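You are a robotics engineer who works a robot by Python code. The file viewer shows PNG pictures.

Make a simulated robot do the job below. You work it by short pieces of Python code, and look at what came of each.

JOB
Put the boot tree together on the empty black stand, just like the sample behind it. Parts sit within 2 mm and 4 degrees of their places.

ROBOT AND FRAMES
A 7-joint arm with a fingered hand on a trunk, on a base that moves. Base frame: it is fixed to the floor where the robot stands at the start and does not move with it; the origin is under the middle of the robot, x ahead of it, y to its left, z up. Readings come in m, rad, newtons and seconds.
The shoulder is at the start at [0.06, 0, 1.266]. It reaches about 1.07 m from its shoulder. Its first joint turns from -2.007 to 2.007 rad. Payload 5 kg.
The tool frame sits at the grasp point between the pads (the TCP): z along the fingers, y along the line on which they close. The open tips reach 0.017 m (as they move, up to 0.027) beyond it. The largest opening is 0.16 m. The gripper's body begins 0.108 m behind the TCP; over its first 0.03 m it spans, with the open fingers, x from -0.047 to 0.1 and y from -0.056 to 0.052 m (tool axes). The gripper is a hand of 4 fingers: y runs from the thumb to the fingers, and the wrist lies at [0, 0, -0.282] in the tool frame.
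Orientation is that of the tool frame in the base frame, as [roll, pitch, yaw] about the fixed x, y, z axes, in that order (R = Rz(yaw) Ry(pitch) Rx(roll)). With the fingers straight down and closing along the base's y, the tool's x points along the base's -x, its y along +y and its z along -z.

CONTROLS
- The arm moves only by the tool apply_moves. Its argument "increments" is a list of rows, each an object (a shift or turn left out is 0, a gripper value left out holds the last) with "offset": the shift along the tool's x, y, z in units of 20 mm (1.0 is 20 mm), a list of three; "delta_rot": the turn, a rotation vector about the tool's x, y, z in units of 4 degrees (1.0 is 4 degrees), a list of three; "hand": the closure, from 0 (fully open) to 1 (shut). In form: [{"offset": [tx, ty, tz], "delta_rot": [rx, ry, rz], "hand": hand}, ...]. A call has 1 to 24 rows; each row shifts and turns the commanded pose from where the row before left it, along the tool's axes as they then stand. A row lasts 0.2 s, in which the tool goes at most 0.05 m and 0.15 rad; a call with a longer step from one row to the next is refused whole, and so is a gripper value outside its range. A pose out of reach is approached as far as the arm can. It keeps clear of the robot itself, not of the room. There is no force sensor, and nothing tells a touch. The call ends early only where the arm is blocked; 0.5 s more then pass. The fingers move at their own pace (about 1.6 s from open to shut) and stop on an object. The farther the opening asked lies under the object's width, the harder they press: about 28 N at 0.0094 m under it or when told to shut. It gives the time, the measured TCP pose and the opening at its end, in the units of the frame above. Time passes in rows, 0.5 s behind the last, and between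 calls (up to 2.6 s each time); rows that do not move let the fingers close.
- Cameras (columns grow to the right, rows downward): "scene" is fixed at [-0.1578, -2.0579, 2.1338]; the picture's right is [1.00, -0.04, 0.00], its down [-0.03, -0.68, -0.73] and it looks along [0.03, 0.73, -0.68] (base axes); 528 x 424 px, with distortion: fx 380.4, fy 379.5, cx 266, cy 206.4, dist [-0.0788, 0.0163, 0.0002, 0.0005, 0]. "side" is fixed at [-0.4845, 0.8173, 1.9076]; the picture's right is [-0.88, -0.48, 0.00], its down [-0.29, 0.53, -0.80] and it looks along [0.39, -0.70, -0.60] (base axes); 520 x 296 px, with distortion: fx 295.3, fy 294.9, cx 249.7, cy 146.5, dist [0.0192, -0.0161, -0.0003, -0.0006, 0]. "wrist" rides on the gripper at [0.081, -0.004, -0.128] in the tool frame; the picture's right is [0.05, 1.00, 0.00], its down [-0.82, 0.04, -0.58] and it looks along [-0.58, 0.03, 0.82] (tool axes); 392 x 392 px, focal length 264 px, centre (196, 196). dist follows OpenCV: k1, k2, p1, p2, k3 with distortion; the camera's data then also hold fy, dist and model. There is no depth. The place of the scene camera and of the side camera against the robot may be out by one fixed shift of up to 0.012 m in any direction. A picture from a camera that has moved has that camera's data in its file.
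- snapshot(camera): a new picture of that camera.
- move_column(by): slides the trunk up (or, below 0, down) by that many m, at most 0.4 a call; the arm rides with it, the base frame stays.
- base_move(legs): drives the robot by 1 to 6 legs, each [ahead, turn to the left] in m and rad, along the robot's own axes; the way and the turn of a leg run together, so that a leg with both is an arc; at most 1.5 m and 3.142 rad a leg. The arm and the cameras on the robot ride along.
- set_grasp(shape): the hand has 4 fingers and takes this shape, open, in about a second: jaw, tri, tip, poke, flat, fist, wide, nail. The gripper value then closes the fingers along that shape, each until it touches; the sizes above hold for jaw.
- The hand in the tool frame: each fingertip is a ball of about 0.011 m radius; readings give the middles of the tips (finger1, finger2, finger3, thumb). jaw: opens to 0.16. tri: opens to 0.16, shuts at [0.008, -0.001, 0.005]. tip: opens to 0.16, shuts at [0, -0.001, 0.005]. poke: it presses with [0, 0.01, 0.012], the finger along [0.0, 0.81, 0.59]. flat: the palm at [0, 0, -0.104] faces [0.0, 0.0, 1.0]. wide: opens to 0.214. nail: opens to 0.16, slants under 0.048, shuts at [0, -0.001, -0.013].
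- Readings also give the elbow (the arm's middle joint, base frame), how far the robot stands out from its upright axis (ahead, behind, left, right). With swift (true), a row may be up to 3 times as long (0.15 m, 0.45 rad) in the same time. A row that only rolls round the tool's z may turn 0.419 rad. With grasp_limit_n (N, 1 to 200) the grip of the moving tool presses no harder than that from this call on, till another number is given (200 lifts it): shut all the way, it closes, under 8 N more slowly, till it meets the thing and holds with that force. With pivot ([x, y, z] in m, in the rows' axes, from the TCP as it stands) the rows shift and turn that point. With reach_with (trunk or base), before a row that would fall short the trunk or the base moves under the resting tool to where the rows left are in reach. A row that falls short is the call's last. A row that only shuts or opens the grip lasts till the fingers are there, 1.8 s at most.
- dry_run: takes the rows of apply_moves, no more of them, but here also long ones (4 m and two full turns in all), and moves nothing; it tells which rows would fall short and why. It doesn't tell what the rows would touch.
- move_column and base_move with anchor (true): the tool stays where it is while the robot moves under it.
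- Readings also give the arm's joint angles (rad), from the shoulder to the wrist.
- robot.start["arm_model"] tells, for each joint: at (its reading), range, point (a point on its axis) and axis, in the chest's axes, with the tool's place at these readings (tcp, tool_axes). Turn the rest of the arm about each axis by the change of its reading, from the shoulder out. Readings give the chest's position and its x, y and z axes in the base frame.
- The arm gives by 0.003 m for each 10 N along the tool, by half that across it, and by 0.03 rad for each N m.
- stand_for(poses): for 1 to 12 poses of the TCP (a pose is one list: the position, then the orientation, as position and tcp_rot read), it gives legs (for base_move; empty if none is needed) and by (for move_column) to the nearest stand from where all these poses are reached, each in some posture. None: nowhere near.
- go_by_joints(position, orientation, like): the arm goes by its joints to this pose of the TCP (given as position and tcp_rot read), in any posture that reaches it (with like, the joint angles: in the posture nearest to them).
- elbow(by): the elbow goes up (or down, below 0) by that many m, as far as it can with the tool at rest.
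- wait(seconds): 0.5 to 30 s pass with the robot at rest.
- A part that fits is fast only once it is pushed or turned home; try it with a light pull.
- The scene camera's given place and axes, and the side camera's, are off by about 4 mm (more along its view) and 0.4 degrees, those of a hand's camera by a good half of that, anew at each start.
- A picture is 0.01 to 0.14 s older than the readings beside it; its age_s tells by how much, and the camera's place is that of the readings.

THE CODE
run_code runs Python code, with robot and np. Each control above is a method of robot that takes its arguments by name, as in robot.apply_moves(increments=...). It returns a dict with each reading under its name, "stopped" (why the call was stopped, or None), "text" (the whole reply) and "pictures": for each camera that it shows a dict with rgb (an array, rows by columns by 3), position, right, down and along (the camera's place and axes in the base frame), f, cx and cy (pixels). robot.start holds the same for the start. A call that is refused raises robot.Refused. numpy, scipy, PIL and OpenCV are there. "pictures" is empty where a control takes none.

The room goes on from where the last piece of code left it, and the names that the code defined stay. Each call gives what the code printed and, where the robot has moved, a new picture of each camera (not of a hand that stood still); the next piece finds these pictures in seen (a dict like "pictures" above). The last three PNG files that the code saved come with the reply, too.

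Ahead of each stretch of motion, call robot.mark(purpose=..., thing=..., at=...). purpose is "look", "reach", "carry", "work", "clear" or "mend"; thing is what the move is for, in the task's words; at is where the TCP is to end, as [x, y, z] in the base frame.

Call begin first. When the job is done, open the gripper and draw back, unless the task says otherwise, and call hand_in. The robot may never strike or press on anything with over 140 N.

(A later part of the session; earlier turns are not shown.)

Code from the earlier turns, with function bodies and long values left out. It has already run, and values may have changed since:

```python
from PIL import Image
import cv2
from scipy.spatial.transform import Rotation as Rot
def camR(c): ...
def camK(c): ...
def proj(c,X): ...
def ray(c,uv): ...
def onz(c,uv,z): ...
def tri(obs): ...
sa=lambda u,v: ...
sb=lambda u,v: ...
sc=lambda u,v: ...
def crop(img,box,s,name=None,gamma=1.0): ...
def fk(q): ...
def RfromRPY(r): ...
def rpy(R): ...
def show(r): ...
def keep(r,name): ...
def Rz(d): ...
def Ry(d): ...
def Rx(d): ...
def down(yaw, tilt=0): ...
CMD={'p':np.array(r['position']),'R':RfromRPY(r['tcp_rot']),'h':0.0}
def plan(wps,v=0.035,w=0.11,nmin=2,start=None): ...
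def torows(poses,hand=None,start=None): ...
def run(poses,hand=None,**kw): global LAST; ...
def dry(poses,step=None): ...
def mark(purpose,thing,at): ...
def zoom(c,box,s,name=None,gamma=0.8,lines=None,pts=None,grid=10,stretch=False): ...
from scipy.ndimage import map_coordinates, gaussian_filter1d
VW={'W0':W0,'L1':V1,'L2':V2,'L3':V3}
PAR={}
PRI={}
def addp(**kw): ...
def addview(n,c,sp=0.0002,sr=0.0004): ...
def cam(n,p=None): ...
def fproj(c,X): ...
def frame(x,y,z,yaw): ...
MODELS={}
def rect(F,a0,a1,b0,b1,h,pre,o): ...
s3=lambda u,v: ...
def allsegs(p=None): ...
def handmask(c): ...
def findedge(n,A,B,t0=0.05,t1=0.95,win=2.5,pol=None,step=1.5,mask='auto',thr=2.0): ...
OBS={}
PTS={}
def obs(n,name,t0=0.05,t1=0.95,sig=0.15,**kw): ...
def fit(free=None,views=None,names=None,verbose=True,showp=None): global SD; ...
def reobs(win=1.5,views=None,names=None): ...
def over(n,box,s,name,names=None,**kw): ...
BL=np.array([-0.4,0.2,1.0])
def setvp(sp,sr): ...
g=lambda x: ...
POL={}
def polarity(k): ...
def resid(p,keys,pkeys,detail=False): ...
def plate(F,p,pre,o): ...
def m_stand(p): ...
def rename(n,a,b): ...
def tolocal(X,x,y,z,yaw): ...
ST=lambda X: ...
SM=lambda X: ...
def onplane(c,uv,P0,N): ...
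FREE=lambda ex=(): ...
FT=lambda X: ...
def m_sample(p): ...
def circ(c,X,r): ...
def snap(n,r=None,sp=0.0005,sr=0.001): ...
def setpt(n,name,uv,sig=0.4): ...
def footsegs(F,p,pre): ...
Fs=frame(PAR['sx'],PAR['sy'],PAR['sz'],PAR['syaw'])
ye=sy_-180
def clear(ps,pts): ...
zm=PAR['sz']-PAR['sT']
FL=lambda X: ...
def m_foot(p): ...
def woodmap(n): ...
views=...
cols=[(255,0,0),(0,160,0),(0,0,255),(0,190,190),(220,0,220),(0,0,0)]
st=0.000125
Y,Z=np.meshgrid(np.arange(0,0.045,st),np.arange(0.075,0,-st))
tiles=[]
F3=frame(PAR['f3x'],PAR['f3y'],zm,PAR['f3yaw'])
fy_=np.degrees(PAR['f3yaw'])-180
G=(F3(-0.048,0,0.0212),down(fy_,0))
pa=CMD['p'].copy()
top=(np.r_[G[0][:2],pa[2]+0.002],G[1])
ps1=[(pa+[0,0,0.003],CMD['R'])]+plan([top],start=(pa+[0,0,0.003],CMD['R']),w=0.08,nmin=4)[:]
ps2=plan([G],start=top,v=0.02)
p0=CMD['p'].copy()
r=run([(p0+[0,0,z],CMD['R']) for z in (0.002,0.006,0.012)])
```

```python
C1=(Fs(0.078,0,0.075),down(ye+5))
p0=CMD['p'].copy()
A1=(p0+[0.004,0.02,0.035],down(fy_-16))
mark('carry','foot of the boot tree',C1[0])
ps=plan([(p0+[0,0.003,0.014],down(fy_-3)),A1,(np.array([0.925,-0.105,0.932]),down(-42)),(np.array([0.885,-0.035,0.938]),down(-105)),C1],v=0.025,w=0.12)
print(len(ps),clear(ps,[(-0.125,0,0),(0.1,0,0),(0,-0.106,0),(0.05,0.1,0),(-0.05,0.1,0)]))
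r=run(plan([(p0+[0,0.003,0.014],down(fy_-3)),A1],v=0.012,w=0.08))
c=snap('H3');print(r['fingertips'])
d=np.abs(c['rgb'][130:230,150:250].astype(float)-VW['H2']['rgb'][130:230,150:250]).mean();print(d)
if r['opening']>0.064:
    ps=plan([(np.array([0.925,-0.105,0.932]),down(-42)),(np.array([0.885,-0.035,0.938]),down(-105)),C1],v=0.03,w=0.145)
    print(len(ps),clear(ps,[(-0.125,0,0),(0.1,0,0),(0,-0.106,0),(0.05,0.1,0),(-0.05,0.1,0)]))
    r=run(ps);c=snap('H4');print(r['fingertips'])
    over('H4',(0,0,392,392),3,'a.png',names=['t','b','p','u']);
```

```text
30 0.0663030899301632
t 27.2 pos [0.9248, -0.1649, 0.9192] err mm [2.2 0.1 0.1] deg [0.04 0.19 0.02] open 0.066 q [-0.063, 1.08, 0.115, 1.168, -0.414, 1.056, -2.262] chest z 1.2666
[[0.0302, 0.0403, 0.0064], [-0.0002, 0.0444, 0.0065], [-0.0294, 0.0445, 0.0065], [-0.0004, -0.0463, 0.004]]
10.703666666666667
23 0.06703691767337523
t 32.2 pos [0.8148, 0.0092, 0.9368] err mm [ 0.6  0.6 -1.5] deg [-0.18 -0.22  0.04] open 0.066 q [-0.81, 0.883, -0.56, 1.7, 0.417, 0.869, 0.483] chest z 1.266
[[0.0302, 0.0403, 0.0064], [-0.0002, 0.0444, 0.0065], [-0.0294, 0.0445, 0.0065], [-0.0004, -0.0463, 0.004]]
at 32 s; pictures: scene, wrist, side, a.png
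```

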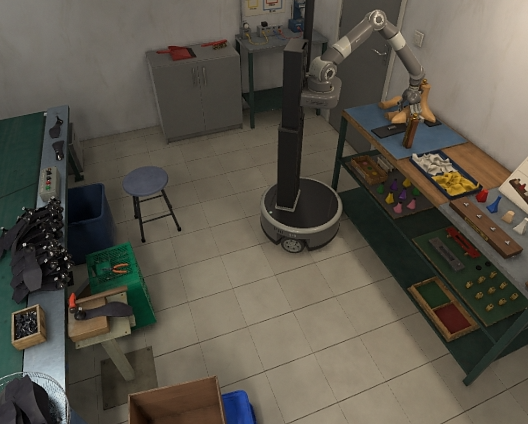

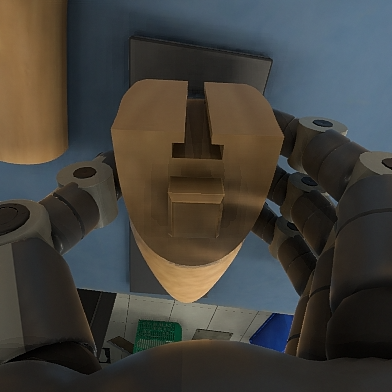

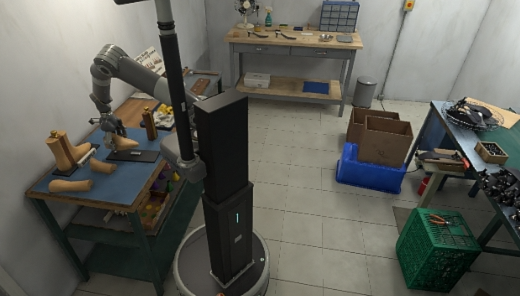

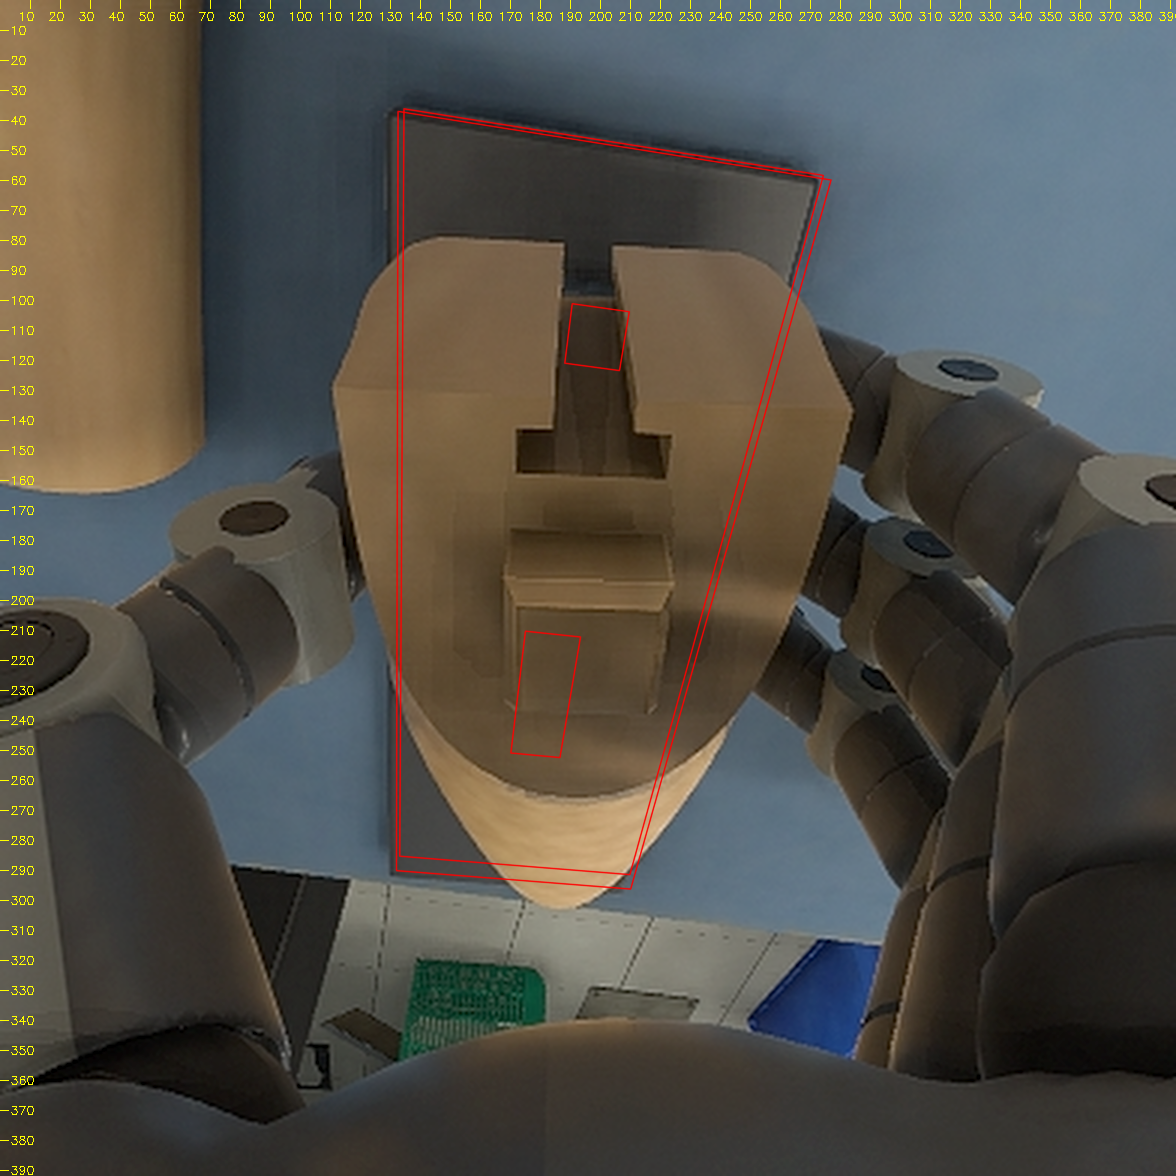

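```python
a=zoom(VW['H4'],(120,25,170,90),12,gamma=0.6);b=zoom(VW['H4'],(235,45,285,110),12,gamma=0.6)
Image.fromarray(np.hstack([a,b])).save('a.png')
zoom(VW['H4'],(115,230,230,320),9,'b.png',gamma=0.6)
def pose6(p,n): return np.array([p[n+'X'],p[n+'Y'],p[n+'Z']]),Rz(np.degrees(p[n+'yaw']))@Ry(np.degrees(p[n+'pit']))@Rx(np.degrees(p[n+'rol']))
def F6(p,n):
    o,R=pose6(p,n);return lambda a,b,h:o+R@np.array([a,b,h])
def add6(n,o,R,sp=0.01,sr=0.1,srr=None):
    y,pi,ro=Rot.from_matrix(R).as_euler('ZYX')
    addp(**{n+'X':(o[0],sp),n+'Y':(o[1],sp),n+'Z':(o[2],sp),n+'yaw':(y,sr),n+'pit':(pi,srr or sr),n+'rol':(ro,srr or sr)})
K6=lambda n:[n+k for k in('X','Y','Z','yaw','pit','rol')]
def tcpof(n):
    c=cam(n);R=c['Rm'].T@RCT;return c['position']-R@TCC,R
# tool pose from a camera's pose: mean relation over all pictures
def calib():
    global RCT,TCC
    RCT=Rot.from_matrix([cam(n)['Rm']@VW[n]['R'] for n in VW]).mean().as_matrix()
    TCC=np.mean([VW[n]['R'].T@(cam(n)['position']-VW[n]['tcp']) for n in VW],0)
calib();print(TCC)
# foot in hand at G5 as first guess
pg,Rg=tcpof('G5');og=F3(0.0017,0,0);Rf=Rz(np.degrees(PAR['f3yaw']))
rel=(Rg.T@(og-pg),Rg.T@Rf);ph,Rh=tcpof('H4')
add6('k4',ph+Rh@rel[0],Rh@rel[1])
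MODELS['held']=lambda p:footsegs(F6(p,'k4'),p,'K')
over('H4',(100,60,300,320),4,'c.png',names=['K'],gamma=0.7);
```

```text
[ 0.0801 -0.0032 -0.1286]
at 32 s; pictures: a.png, b.png, c.png
```

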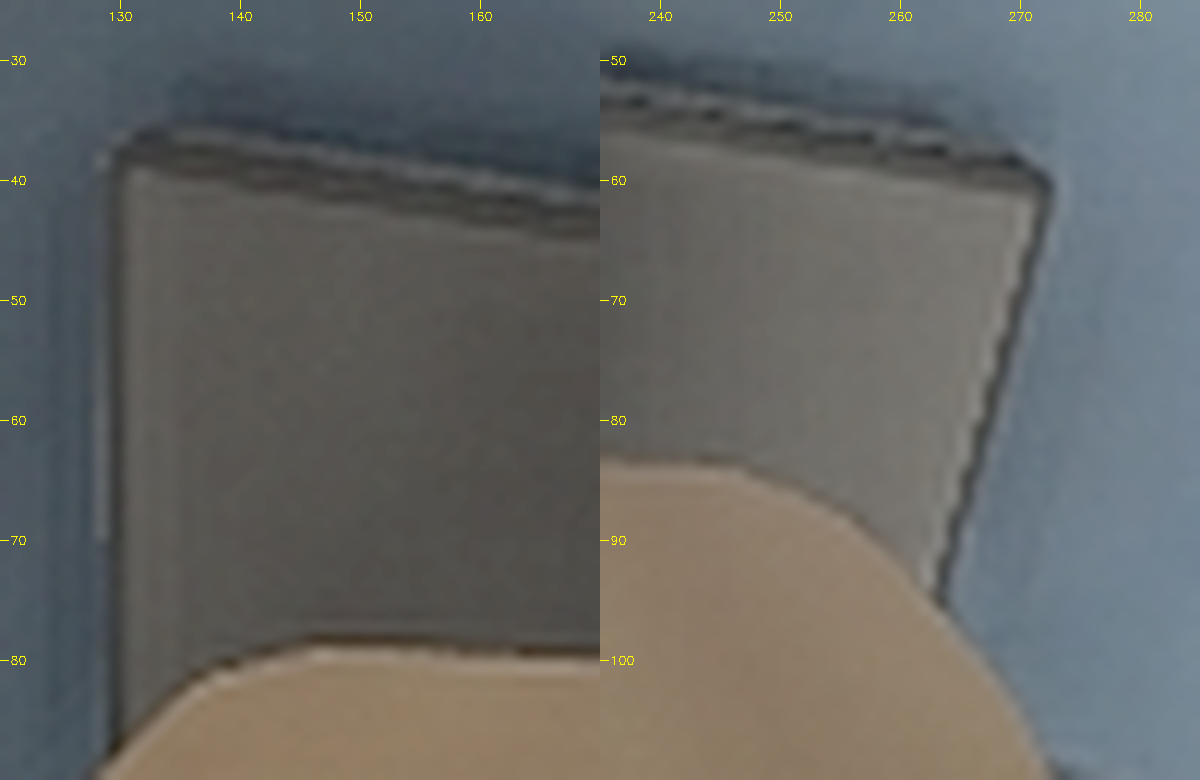

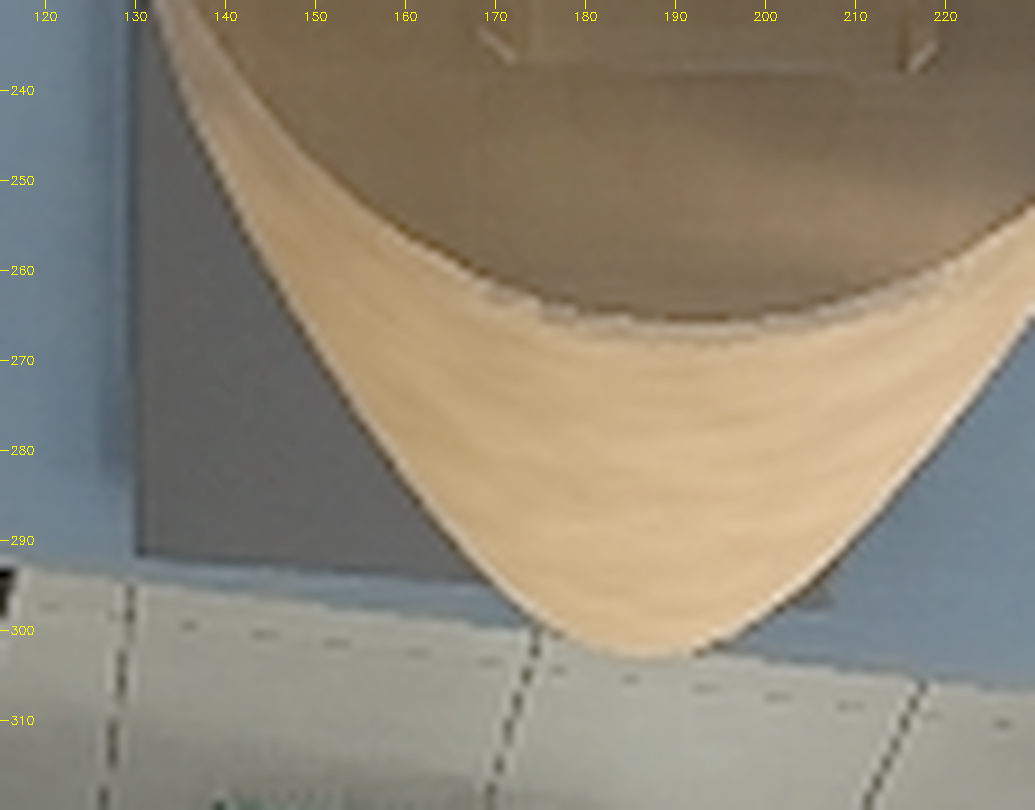

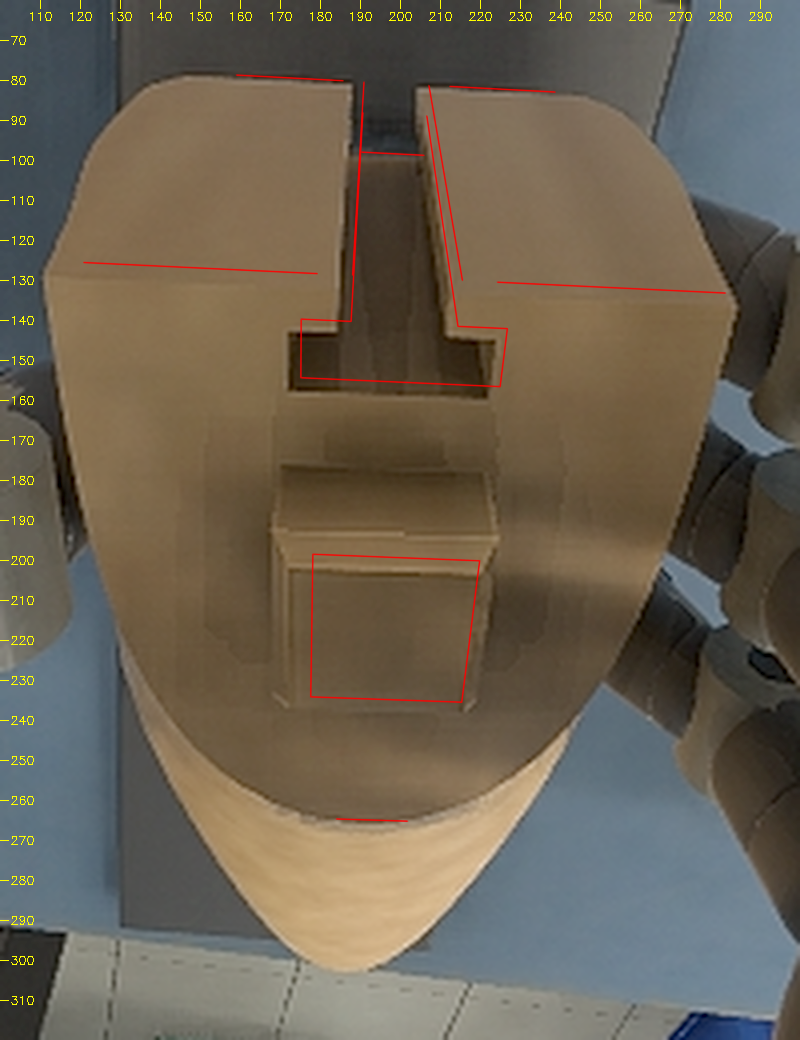

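```python
addp(f4x=(F3(0.0017,0,0)[0],.01),f4y=(F3(0.0017,0,0)[1],.01),f4yaw=(PAR['f3yaw'],.1),cw=(0.027,0.002))
_fs3=footsegs
def footsegs(F,p,pre):
    o=_fs3(F,p,pre);H=p['fH']
    o[pre+'cL']=F(0,p['cw'],H);o[pre+'cR']=F(0,-p['cw'],H)
    o[pre+'TL']=F(-p['td'],p['tw']/2,H);o[pre+'TR']=F(-p['td'],-p['tw']/2,H)
    o[pre+'nL']=F(0,p['nw']/2,0);o[pre+'nR']=F(0,-p['nw']/2,0)
    return o
def m_foot(p):
    o={}
    for pre,a in (('F','f'),('G','f2'),('J','f4')): o.update(footsegs(frame(p[a+'x'],p[a+'y'],p['sz']-p['sT']+p['fdz'],p[a+'yaw']),p,pre))
    return o
MODELS['foot']=m_foot
for D_ in (OBS,PTS):
    for k in [k for k in D_ if k[0]=='H0']: del D_[k]
for k in ('f3x','f3y','f3yaw'): PAR.pop(k);PRI.pop(k)
def obsfoot(n,pre,top=True,win=2.0):
    VW[n]['mask']=None
    for s_ in ('botL','botR')+(('topL','topR') if top else ()): obs(n,pre+s_,0.05,0.9,sig=0.2,win=win)
    for s_ in ('tback','tsideL','tsideR','lipL','lipR'): obs(n,pre+s_,0.15,0.85,sig=0.3,win=win,step=0.8)
    obs(n,pre+'front',0,1,win=win,step=0.7,sig=0.5)
    obs(n,pre+'neckinL',0.15,0.9,sig=0.4,win=1.5);obs(n,pre+'neckinR',0.15,0.9,sig=0.4,win=1.5)
for nm,uv in dict(cL=(111.2,129.5),cR=(284,136.5),TL=(171.8,157.5),TR=(222,159.3),nL=(188.2,80.8),nR=(204,81.8),toe=(186.5,303)).items(): setpt('H4','K'+nm,uv,0.6)
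for nm,uv in dict(cL=(112.3,124.6),cR=(285,132.6),TL=(173,153.6),TR=(223,155.7),nL=(189.3,80.7),nR=(206,81.6),toe=(186.7,304)).items(): setpt('G5','J'+nm,uv,0.6)
fit(free=K6('k4')+['f4x','f4y','f4yaw'],views=['H4','G5'])
obsfoot('H4','K',top=False);obsfoot('G5','J')
obs('H4','tl',0.88,0.985,win=4,pol=BL,sig=0.2);obs('H4','tl',0.02,0.33,win=4,pol=BL,sig=0.2);obs('H4','tr',0.905,0.985,win=4.5,pol=-BL,sig=0.2)
obs('H4','if',0.05,0.95,win=3,sig=0.2,pol=-1);obs('H4','in',0.55,0.95,win=3,sig=0.2)
over('H4',(100,20,300,320),4,'a.png',names=['K','t','i'],gamma=0.7);
```

```text
cost 7.0 H4:KcL=[-0.3 -0.4] H4:KnL=[-0.3  0.3] G5:JcR=[0.2 0.4] G5:JnL=[ 0.3 -0.5] G5:JnR=[-0.2 -0.6] G5:Jtoe=[ 0.2 -0.7]
k4X=858.43±0.20  k4Y=34.05±0.21  k4Z=918.57±0.32  k4yaw=28.02±0.15d  k4pit=-10.08±2.24  k4rol=5.24±3.41  f4x=877.38±0.09  f4y=-212.92±0.09  f4yaw=213.23±0.15d
at 32 s; pictures: a.png
```

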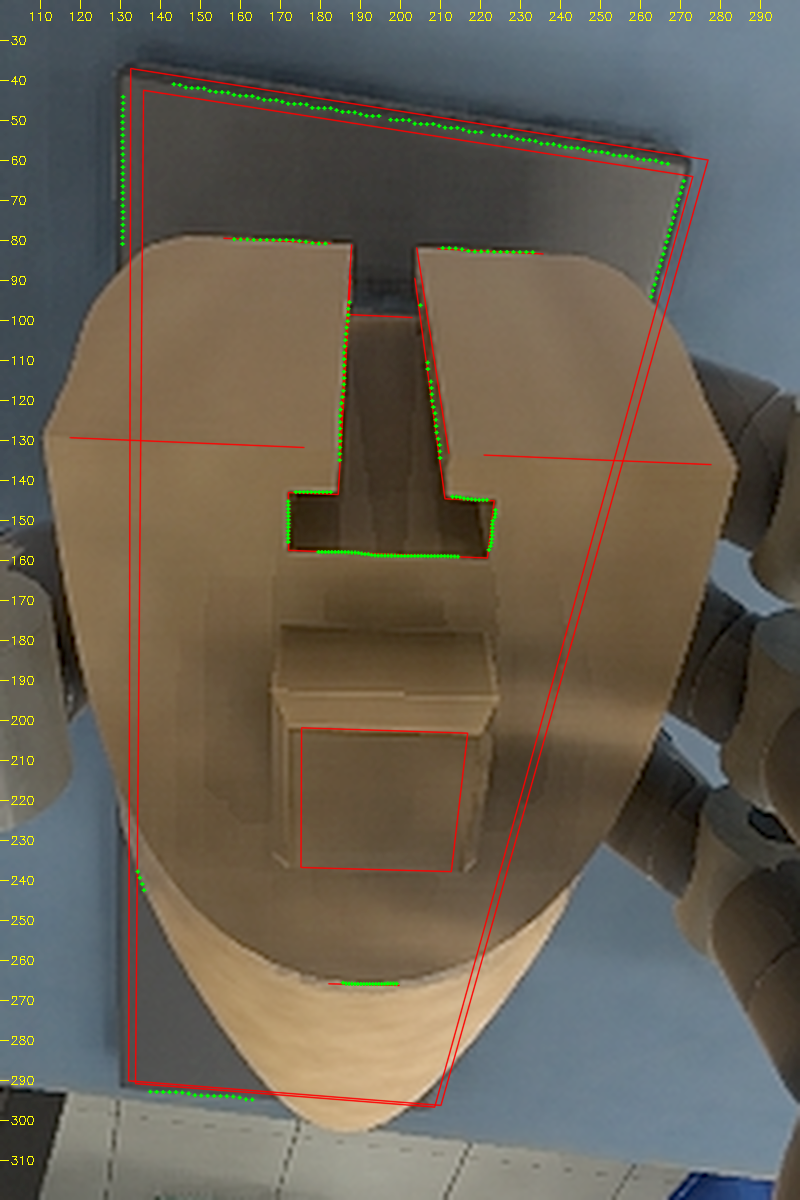

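```python
obs('H4','tl',0.88,0.985,win=4,pol=-BL,sig=0.2);obs('H4','tl',0.02,0.30,win=3.5,pol=-BL,sig=0.2);obs('H4','tr',0.905,0.985,win=4.5,pol=BL,sig=0.2)
obs('H4','ir',0.905,0.985,win=4.5,pol=-1,sig=0.2)
for k in [k for k in POL if k[0]=='H4']: del POL[k]
PRI['bev']=(0.001,0.0003)
fit(showp=K6('k4')+['cx','cy','cz','crx','cry','crz','cf','sx','sy','sz','syaw','sL','sW','sT','bev','eb','wf','wb','b1','p1','bh','ph','mdz','fH','toeL'])
for n in VW: print(n,np.round([PAR[f'{n}_t{a}']*1000 for a in 'xyz'],2),np.round([PAR[f'{n}_r{a}']*1000 for a in 'xyz'],2))
over('H4',(100,20,300,320),4,'a.png',names=['K','t','i'],gamma=0.7);
```

```text
cost 119.8 L1:tr=0.27/0.21(98) L1:un=0.20/0.27(52) L2:tl=-0.32/0.39(83) L1:stf=0.42/0.17(8) L2:stf=0.70/0.08(13) L3:FtopR=0.24/0.25(12) L3:FneckinR=0.36/0.25(13) L3:FtsideL=-0.61/0.12(5) L3:FlipR=0.37/0.12(4) L1:FbotL=0.30/0.12(4) G2:matr=0.01/0.30(172) G2:Gfront=-0.27/0.30(14) G3:Gfront=0.07/0.34(24) G5:Jfront=0.33/0.24(25) G5:JneckinL=0.27/0.24(24) H4:tl=-0.13/0.30(24) H4:in=-0.34/0.15(17)
cx=1.49±0.42  cy=1.45±0.85  cz=-1.12±1.13  crx=0.18±0.08d  cry=0.16±0.08d  crz=0.18±0.10d  cf=0.79±0.94  sx=742.14±0.35  sy=-20.48±0.35  sz=862.41±1.46  syaw=22.86±0.12d  sL=277.15±0.54  sW=99.54±0.26  sT=10.59±0.63  b1=8.78±0.54  bh=13.59±1.34  p1=107.21±0.53  ph=15.59±1.00  bev=1.25±0.21  eb=-0.20±0.07  wf=50.75±0.35  wb=79.89±0.42  fH=69.23±0.46  mdz=0.37±0.47  toeL=169.01±1.96  k4X=858.97±0.44  k4Y=32.84±0.40  k4Z=918.04±1.56  k4yaw=28.09±0.19d  k4pit=-14.69±1.86  k4rol=4.44±3.05
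W0 [1.22 1.94 2.9 ] [ 1.3  -0.61  0.82]
L1 [ 0.34 -0.48 -1.29] [-0.26 -0.59 -0.  ]
L2 [-0.37  0.25  0.99] [-0.49 -0.79 -0.82]
L3 [ 0.21 -0.52 -0.2 ] [-0.29  0.62  1.11]
G1 [-0.01  0.6  -0.24] [-0.76 -0.12 -0.29]
G2 [-0.08 -0.12  0.02] [-0.2  -0.02  0.03]
G3 [ 0.05  0.39 -0.01] [-0.42  0.31 -0.06]
G4 [0. 0. 0.] [0. 0. 0.]
H0 [-0. -0.  0.] [ 0. -0.  0.]
G5 [-0.    0.26 -0.37] [0.4  0.09 0.06]
G6 [0. 0. 0.] [0. 0. 0.]
H2 [0. 0. 0.] [0. 0. 0.]
H3 [0. 0. 0.] [0. 0. 0.]
H4 [ 0.18 -0.41  0.64] [ 1.82  0.77 -0.11]
at 32 s; pictures: a.png
```

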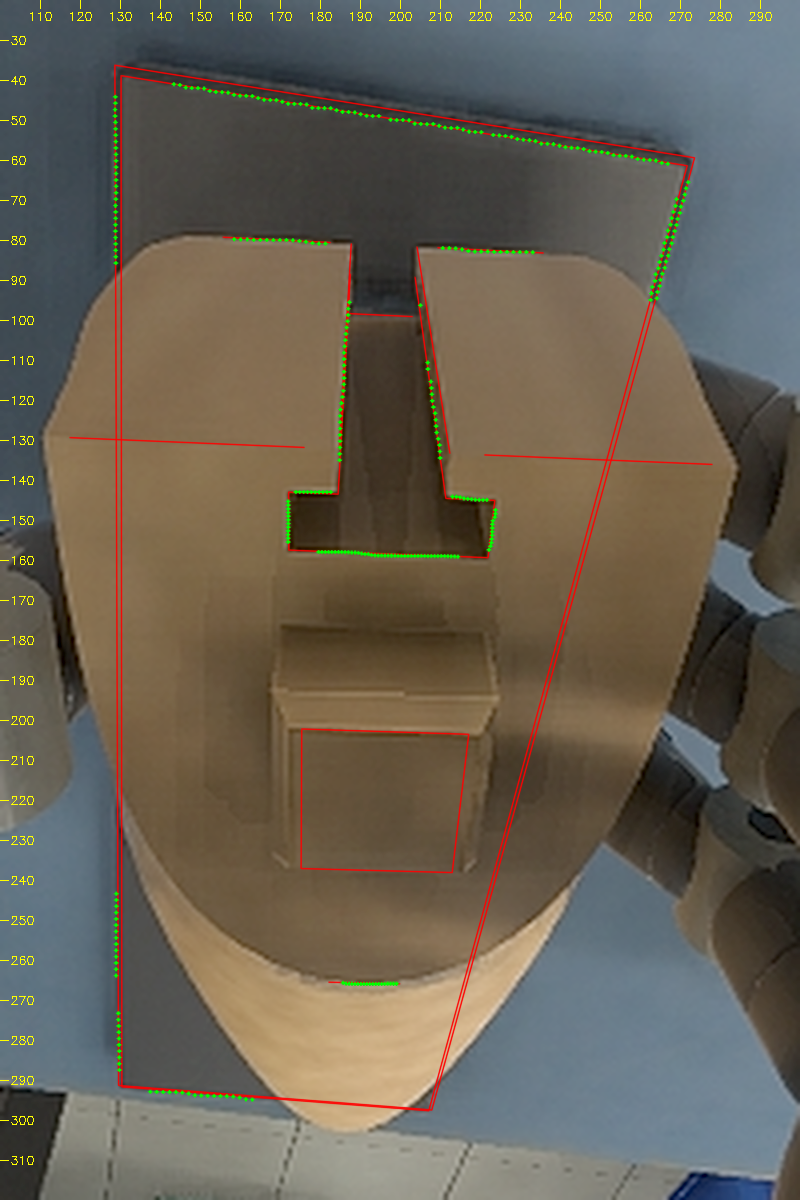

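```python
def target(o_now,R_now,o_t,R_t,ref=None):
    p,R=ref or (CMD['p'],CMD['R']);D=R_t@R_now.T
    return (o_t+D@(p-o_now),D@R)
def stand():
    return frame(PAR['sx'],PAR['sy'],PAR['sz'],PAR['syaw']),Rz(np.degrees(PAR['syaw']))
def report(n6,a0,h0=0,yaw0=0):
    o,R=pose6(PAR,n6);Fs,Rs=stand();l=ST(o)-[a0,0,h0]
    print(n6,'off place mm (along,left,up)',np.round(l*1000,2),'rot deg (x,y,z)',np.round(np.degrees(Rot.from_matrix(Rs.T@R@Rz(-yaw0)).as_rotvec()),2))
calib();Fs,Rs=stand();WF=0.0505
o,R=pose6(PAR,'k4');report('k4',WF)
ph,Rh=tcpof('H4');print('true-cmd',(ph-CMD['p'])*1000,np.degrees(Rot.from_matrix(Rh@CMD['R'].T).as_rotvec()))
REL=(Rh.T@(o-ph),Rh.T@R);print(REL[0])
T1=target(o,R,Fs(WF+0.025,0,0.036),Rs@Rz(1));T2=target(o,R,Fs(WF,0,0.0195),Rs)
mark('carry','foot of the boot tree',target(o,R,Fs(WF,0,0.0),Rs)[0])
r=run(plan([T1,T2],v=0.02))
c=snap('H5');print(r['fingertips'])
ph,Rh=tcpof('H5');add6('k5',ph+Rh@REL[0],Rh@REL[1])
MODELS['held']=lambda p:{**footsegs(F6(p,'k4'),p,'K'),**footsegs(F6(p,'k5'),p,'M')}
over('H5',(0,0,392,392),3,'a.png',names=['M','t','i','p'],gamma=0.7);
```

```text
k4 off place mm (along,left,up) [77.87  3.74 55.62] rot deg (x,y,z) [ 0.29 -0.83  5.23]
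true-cmd [ 1.4276  1.1052 -1.2819] [-0.0644 -0.3486  0.0829]
[ 0.0491 -0.0002  0.0192]
t 34.1 pos [0.7429, -0.0209, 0.9033] err mm [ 0.8 -0.2  0.4] deg [-0.    0.14  0.23] open 0.0658 q [-0.787, 0.84, -0.524, 1.929, 0.546, 0.679, 0.476] chest z 1.266
[[0.0302, 0.0403, 0.0064], [-0.0002, 0.0444, 0.0065], [-0.0294, 0.0445, 0.0065], [-0.0004, -0.0463, 0.004]]
at 34 s; pictures: scene, wrist, side, a.png
```

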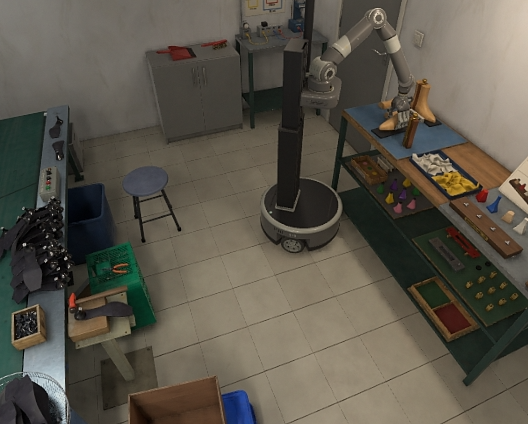

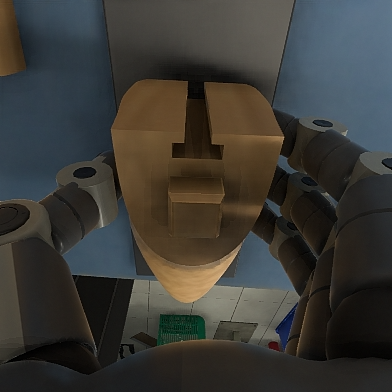

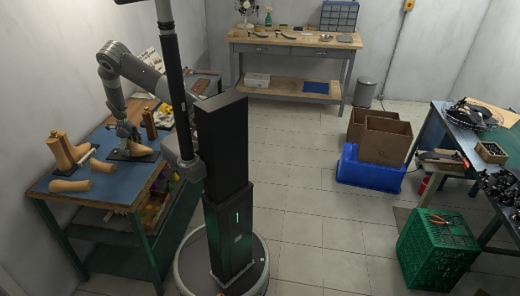

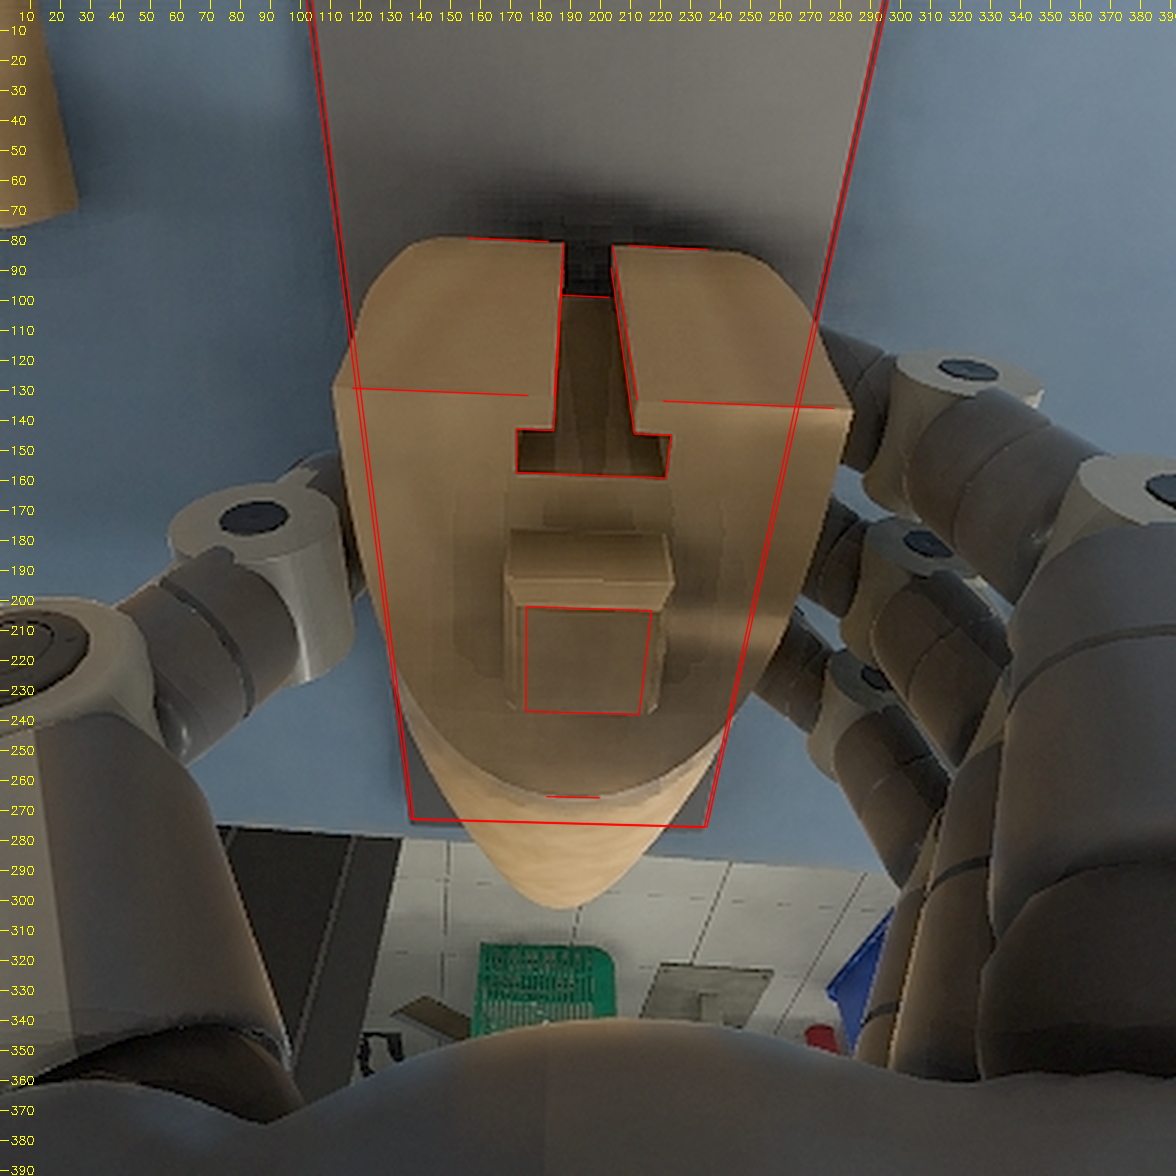

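```python
for nm in ('cL','cR','toe'): setpt('H5','M'+nm,PTS[('H4','K'+nm)][0],0.6)
obsfoot('H5','M',top=False)
obs('H5','tl',0.61,0.76,win=3,pol=-BL,sig=0.2);obs('H5','tr',0.61,0.76,win=3,pol=BL,sig=0.2)
obs('H5','tl',0.02,0.13,win=3,pol=-BL,sig=0.25);obs('H5','tr',0.02,0.10,win=3,pol=BL,sig=0.25)
obs('H5','in',0.87,0.97,win=3,sig=0.2,step=1);obs('H5','in',0.02,0.09,win=3,sig=0.2,step=1)
fit(showp=K6('k5')+['cx','cy','cz','crx','cry','crz','cf','sx','sy','sz','syaw','sL','sW','sT','bev','eb','wf','wb','b1','p1','bh','ph','mdz','fH','toeL'])
for n in ('H4','H5'): print(n,np.round([PAR[f'{n}_t{a}']*1000 for a in 'xyz'],2),np.round([PAR[f'{n}_r{a}']*1000 for a in 'xyz'],2))
report('k5',WF)
over('H5',(90,0,310,320),3,'a.png',names=['t','i','p'],gamma=0.7);
```

```text
cost 156.4 L1:tr=0.34/0.23(98) L1:tl=-0.28/0.18(93) L1:un=0.23/0.28(52) L2:tl=-0.47/0.39(83) L1:stf=0.37/0.16(8) L2:stf=0.57/0.07(13) L1:if=-0.26/0.16(32) L3:FtopR=0.25/0.25(12) L3:FneckinR=0.36/0.24(13) L3:FtsideL=-0.61/0.12(5) L3:FlipR=0.39/0.12(4) L1:FbotR=-0.32/0.09(4) L1:FbotL=0.36/0.12(4) G2:Gfront=-0.23/0.30(14) G3:Gfront=0.05/0.34(24) G5:Jfront=0.32/0.24(25) G5:JneckinL=0.26/0.25(24) H4:tl=-0.06/0.31(24) H4:in=-0.31/0.15(17) H5:tr=-1.04/0.22(8) H5:in=-0.34/0.13(9) H4:KTL=[0.4 0. ] G5:JnR=[-0.3 -0.3]
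cx=1.50±0.37  cy=1.02±0.84  cz=-2.03±1.11  crx=0.11±0.07d  cry=0.19±0.08d  crz=0.19±0.10d  cf=0.41±0.93  sx=741.46±0.30  sy=-20.66±0.28  sz=863.15±1.42  syaw=22.77±0.12d  sL=277.41±0.54  sW=99.23±0.26  sT=10.54±0.62  b1=9.01±0.54  bh=13.25±1.33  p1=107.39±0.53  ph=15.58±0.99  bev=1.10±0.20  eb=-0.22±0.07  wf=50.64±0.35  wb=79.77±0.42  fH=68.94±0.44  mdz=0.57±0.46  toeL=168.98±1.91  k5X=789.50±0.45  k5Y=-0.41±0.38  k5Z=884.04±1.52  k5yaw=23.04±0.18d  k5pit=5.59±1.88  k5rol=6.61±3.99
H4 [0.15 0.26 1.24] [0.91 0.41 0.28]
H5 [-0.   -0.78 -0.57] [ 0.82  1.13 -1.1 ]
k5 off place mm (along,left,up) [ 1.64  0.09 20.89] rot deg (x,y,z) [0.38 0.32 0.27]
at 34 s; pictures: a.png
```

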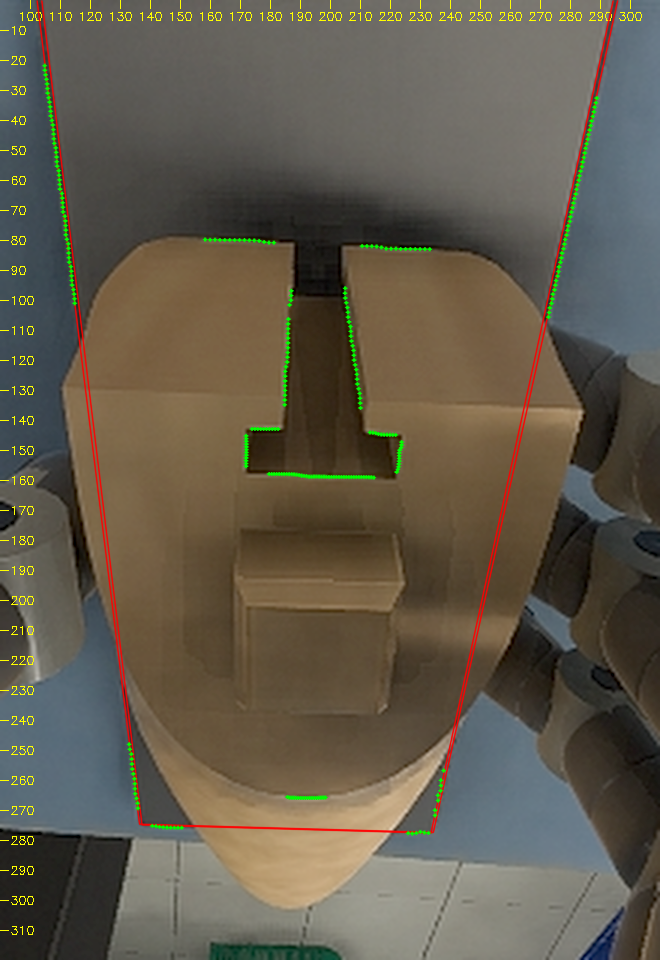

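```python
del OBS[('H5','tr',0.02)]
for k in [k for k in OBS if k[1] in('tl','tr') and k[0] in('L1','L2')]: OBS[k]=(OBS[k][0],0.35,OBS[k][2])
fit(showp=K6('k5')+['cx','cy','cz','crx','cry','crz','cf','sx','sy','sz','syaw','sL','sW','sT','bev','eb','wf','wb','b1','p1','bh','ph','mdz','fH','toeL'])
for n in ('L1','L2','L3','H4','H5'): print(n,np.round([PAR[f'{n}_t{a}']*1000 for a in 'xyz'],2),np.round([PAR[f'{n}_r{a}']*1000 for a in 'xyz'],2))
report('k5',WF);report('k4',WF)
calib();ph,Rh=tcpof('H5');print('true-cmd',(ph-CMD['p'])*1000,np.degrees(Rot.from_matrix(Rh@CMD['R'].T).as_rotvec()))
o,R=pose6(PAR,'k5');print(Rh.T@(o-ph))
zoom(VW['H5'],(120,235,250,295),9,'a.png',gamma=0.6);
```

```text
cost 125.5 L1:tr=0.52/0.23(98) L1:un=0.21/0.28(52) L2:tr=0.35/0.17(114) L2:tl=-0.53/0.39(83) L1:stf=0.36/0.17(8) L2:stf=0.62/0.08(13) L3:FtopR=0.24/0.25(12) L3:FneckinR=0.35/0.24(13) L3:FtsideL=-0.59/0.12(5) L3:FlipR=0.37/0.12(4) L1:FbotL=0.28/0.12(4) G2:Gfront=-0.27/0.30(14) G3:Gfront=0.07/0.34(24) G5:Jfront=0.34/0.24(25) G5:JneckinL=0.26/0.24(24) H4:tl=-0.13/0.31(24)
cx=1.53±0.37  cy=1.21±0.84  cz=-1.55±1.11  crx=0.18±0.08d  cry=0.16±0.08d  crz=0.21±0.10d  cf=0.63±0.94  sx=741.69±0.31  sy=-20.58±0.29  sz=862.82±1.42  syaw=22.79±0.12d  sL=277.09±0.54  sW=99.13±0.28  sT=10.69±0.63  b1=8.80±0.54  bh=13.51±1.33  p1=107.23±0.53  ph=15.56±0.99  bev=1.13±0.20  eb=-0.19±0.07  wf=50.60±0.35  wb=79.78±0.42  fH=69.23±0.45  mdz=0.59±0.49  toeL=168.76±1.91  k5X=789.03±0.45  k5Y=-0.57±0.39  k5Z=883.19±1.53  k5yaw=22.94±0.19d  k5pit=5.20±1.89  k5rol=6.81±3.98
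L1 [ 0.25 -0.35 -1.48] [-0.49 -0.59 -0.08]
L2 [-0.37  0.39  0.84] [-0.61 -0.85 -0.67]
L3 [ 0.19 -0.49 -0.26] [-0.23  0.5   1.17]
H4 [ 0.16 -0.    1.18] [ 0.77  0.62 -0.18]
H5 [ 0.   -0.77 -0.14] [ 1.32  0.37 -0.1 ]
k5 off place mm (along,left,up) [ 0.89  0.12 20.37] rot deg (x,y,z) [0.39 0.3  0.15]
k4 off place mm (along,left,up) [78.    3.74 55.35] rot deg (x,y,z) [ 0.28 -0.77  5.27]
true-cmd [ 1.5749  0.8206 -0.0837] [0.0751 0.0655 0.195 ]
[ 0.0496 -0.0002  0.0189]
at 34 s; pictures: a.png
```

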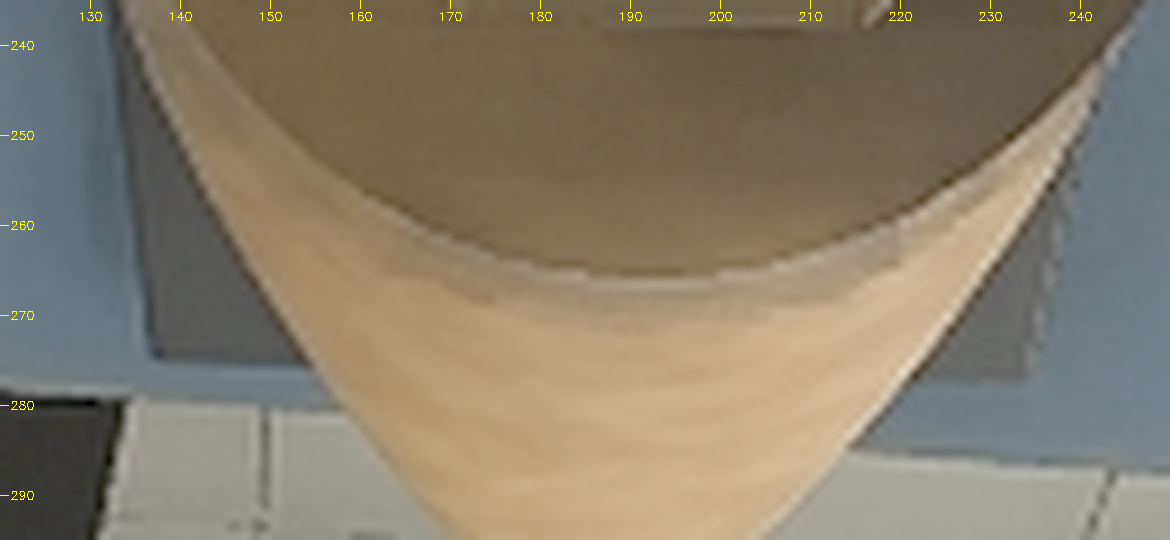

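```python
Fs,Rs=stand()
Th=lambda h,o=o,R=R,ref=(CMD['p'].copy(),CMD['R'].copy()):target(o,R,Fs(WF+0.0001,0,h),Rs,ref)
REL=(Rh.T@(o-ph),Rh.T@R)
mark('carry','foot of the boot tree',Th(0)[0])
r=run([Th(h) for h in (0.018,0.0155,0.013,0.0105,0.008,0.006)])
def heldfit(n,k6,pre,obsf,first=True):
    ph,Rh=tcpof(n);add6(k6,ph+Rh@REL[0],Rh@REL[1])
HELD={'k4':('K',footsegs),'k5':('M',footsegs)}
MODELS['held']=lambda p:{k:v for n6,(pre,f) in HELD.items() for k,v in f(F6(p,n6),p,pre).items()}
c=snap('H6');print(r['fingertips'])
ph,Rh=tcpof('H6');add6('k6',ph+Rh@REL[0],Rh@REL[1]);HELD['k6']=('N',footsegs)
report('k6',WF)
over('H6',(0,0,392,392),3,'a.png',names=['N','t','i','p'],gamma=0.7);
```

```text
t 35.6 pos [0.7431, -0.0218, 0.8887] err mm [ 1.9 -0.9  0.4] deg [ 0.24  0.13 -0.02] open 0.0658 q [-0.773, 0.862, -0.501, 1.93, 0.583, 0.637, 0.473] chest z 1.266
[[0.0302, 0.0403, 0.0064], [-0.0002, 0.0444, 0.0065], [-0.0294, 0.0445, 0.0065], [-0.0004, -0.0463, 0.004]]
k6 off place mm (along,left,up) [ 0.13 -0.78  6.86] rot deg (x,y,z) [ 0.04 -0.02 -0.25]
at 36 s; pictures: scene, wrist, side, a.png
```

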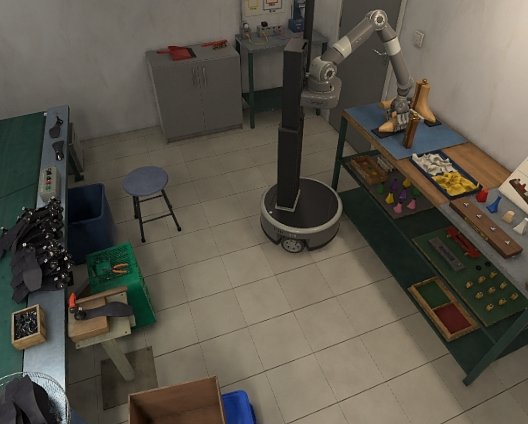

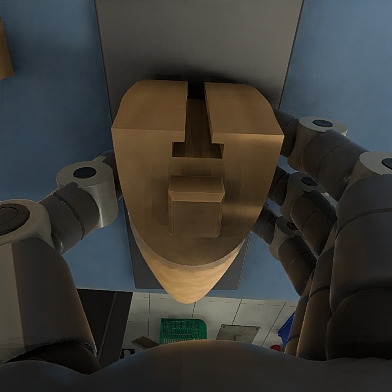

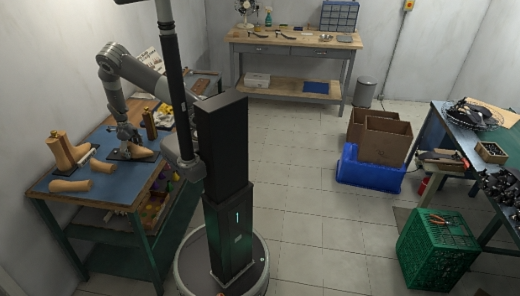

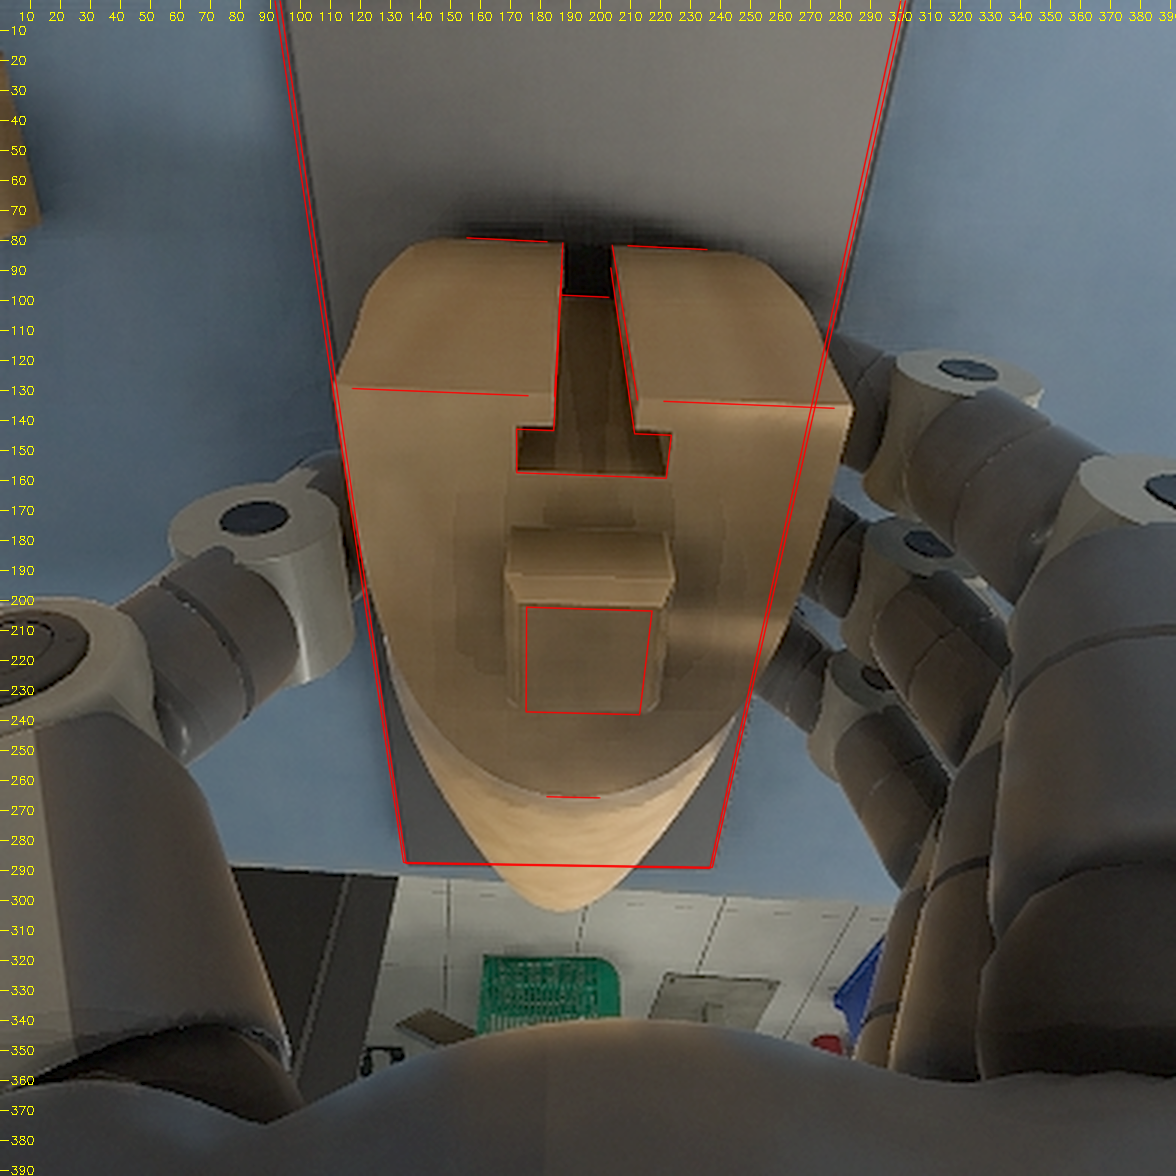

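```python
mark('work','foot of the boot tree',Th(-0.001)[0])
r=run([Th(h) for h in (0.0035,0.001,-0.001,-0.003)])
c=snap('H7');print(r['fingertips'])
ph,Rh=tcpof('H7');add6('k7',ph+Rh@REL[0],Rh@REL[1]);HELD['k7']=('O',footsegs)
report('k7',WF)
def obsplate(n,L):
    for s_,t0,t1,pol in L: obs(n,s_,t0,t1,win=3,pol=pol,sig=0.25,step=1)
obsfoot('H7','O',top=False,win=3)
obsplate('H7',[('tl',0.6,0.76,-BL),('tr',0.6,0.76,BL),('tl',0.02,0.2,-BL),('in',0.8,0.97,None),('in',0.02,0.15,None)])
V6=lambda n:[f'{n}_{k}{a}' for k in 'tr' for a in 'xyz']
fit(free=K6('k7')+V6('H7'),views=['H7']);report('k7',WF)
over('H7',(0,0,392,392),3,'a.png',names=['O','t','i','p'],gamma=0.7);
```

```text
t 36.6 pos [0.7416, -0.0212, 0.8822] err mm [ 0.4 -0.3  2.9] deg [ 0.12 -0.04  0.04] open 0.0657 q [-0.763, 0.874, -0.489, 1.927, 0.597, 0.621, 0.468] chest z 1.2655
[[0.0302, 0.0403, 0.0064], [0.0005, 0.0432, 0.0058], [-0.0294, 0.0445, 0.0065], [-0.0004, -0.0463, 0.004]]
k7 off place mm (along,left,up) [ 0.72 -0.65 -0.15] rot deg (x,y,z) [ 0.09 -0.22 -0.29]
cost 10.8 H7:OtsideR=-0.11/0.29(12) H7:Ofront=0.11/0.38(25)
k7X=788.72±0.33  k7Y=-0.70±0.26  k7Z=863.74±0.33  k7yaw=22.55±0.27d  k7pit=-2.73±1.78  k7rol=1.58±4.05
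k7 off place mm (along,left,up) [0.55 0.11 0.93] rot deg (x,y,z) [ 0.09 -0.16 -0.25]
at 37 s; pictures: scene, wrist, side, a.png
```

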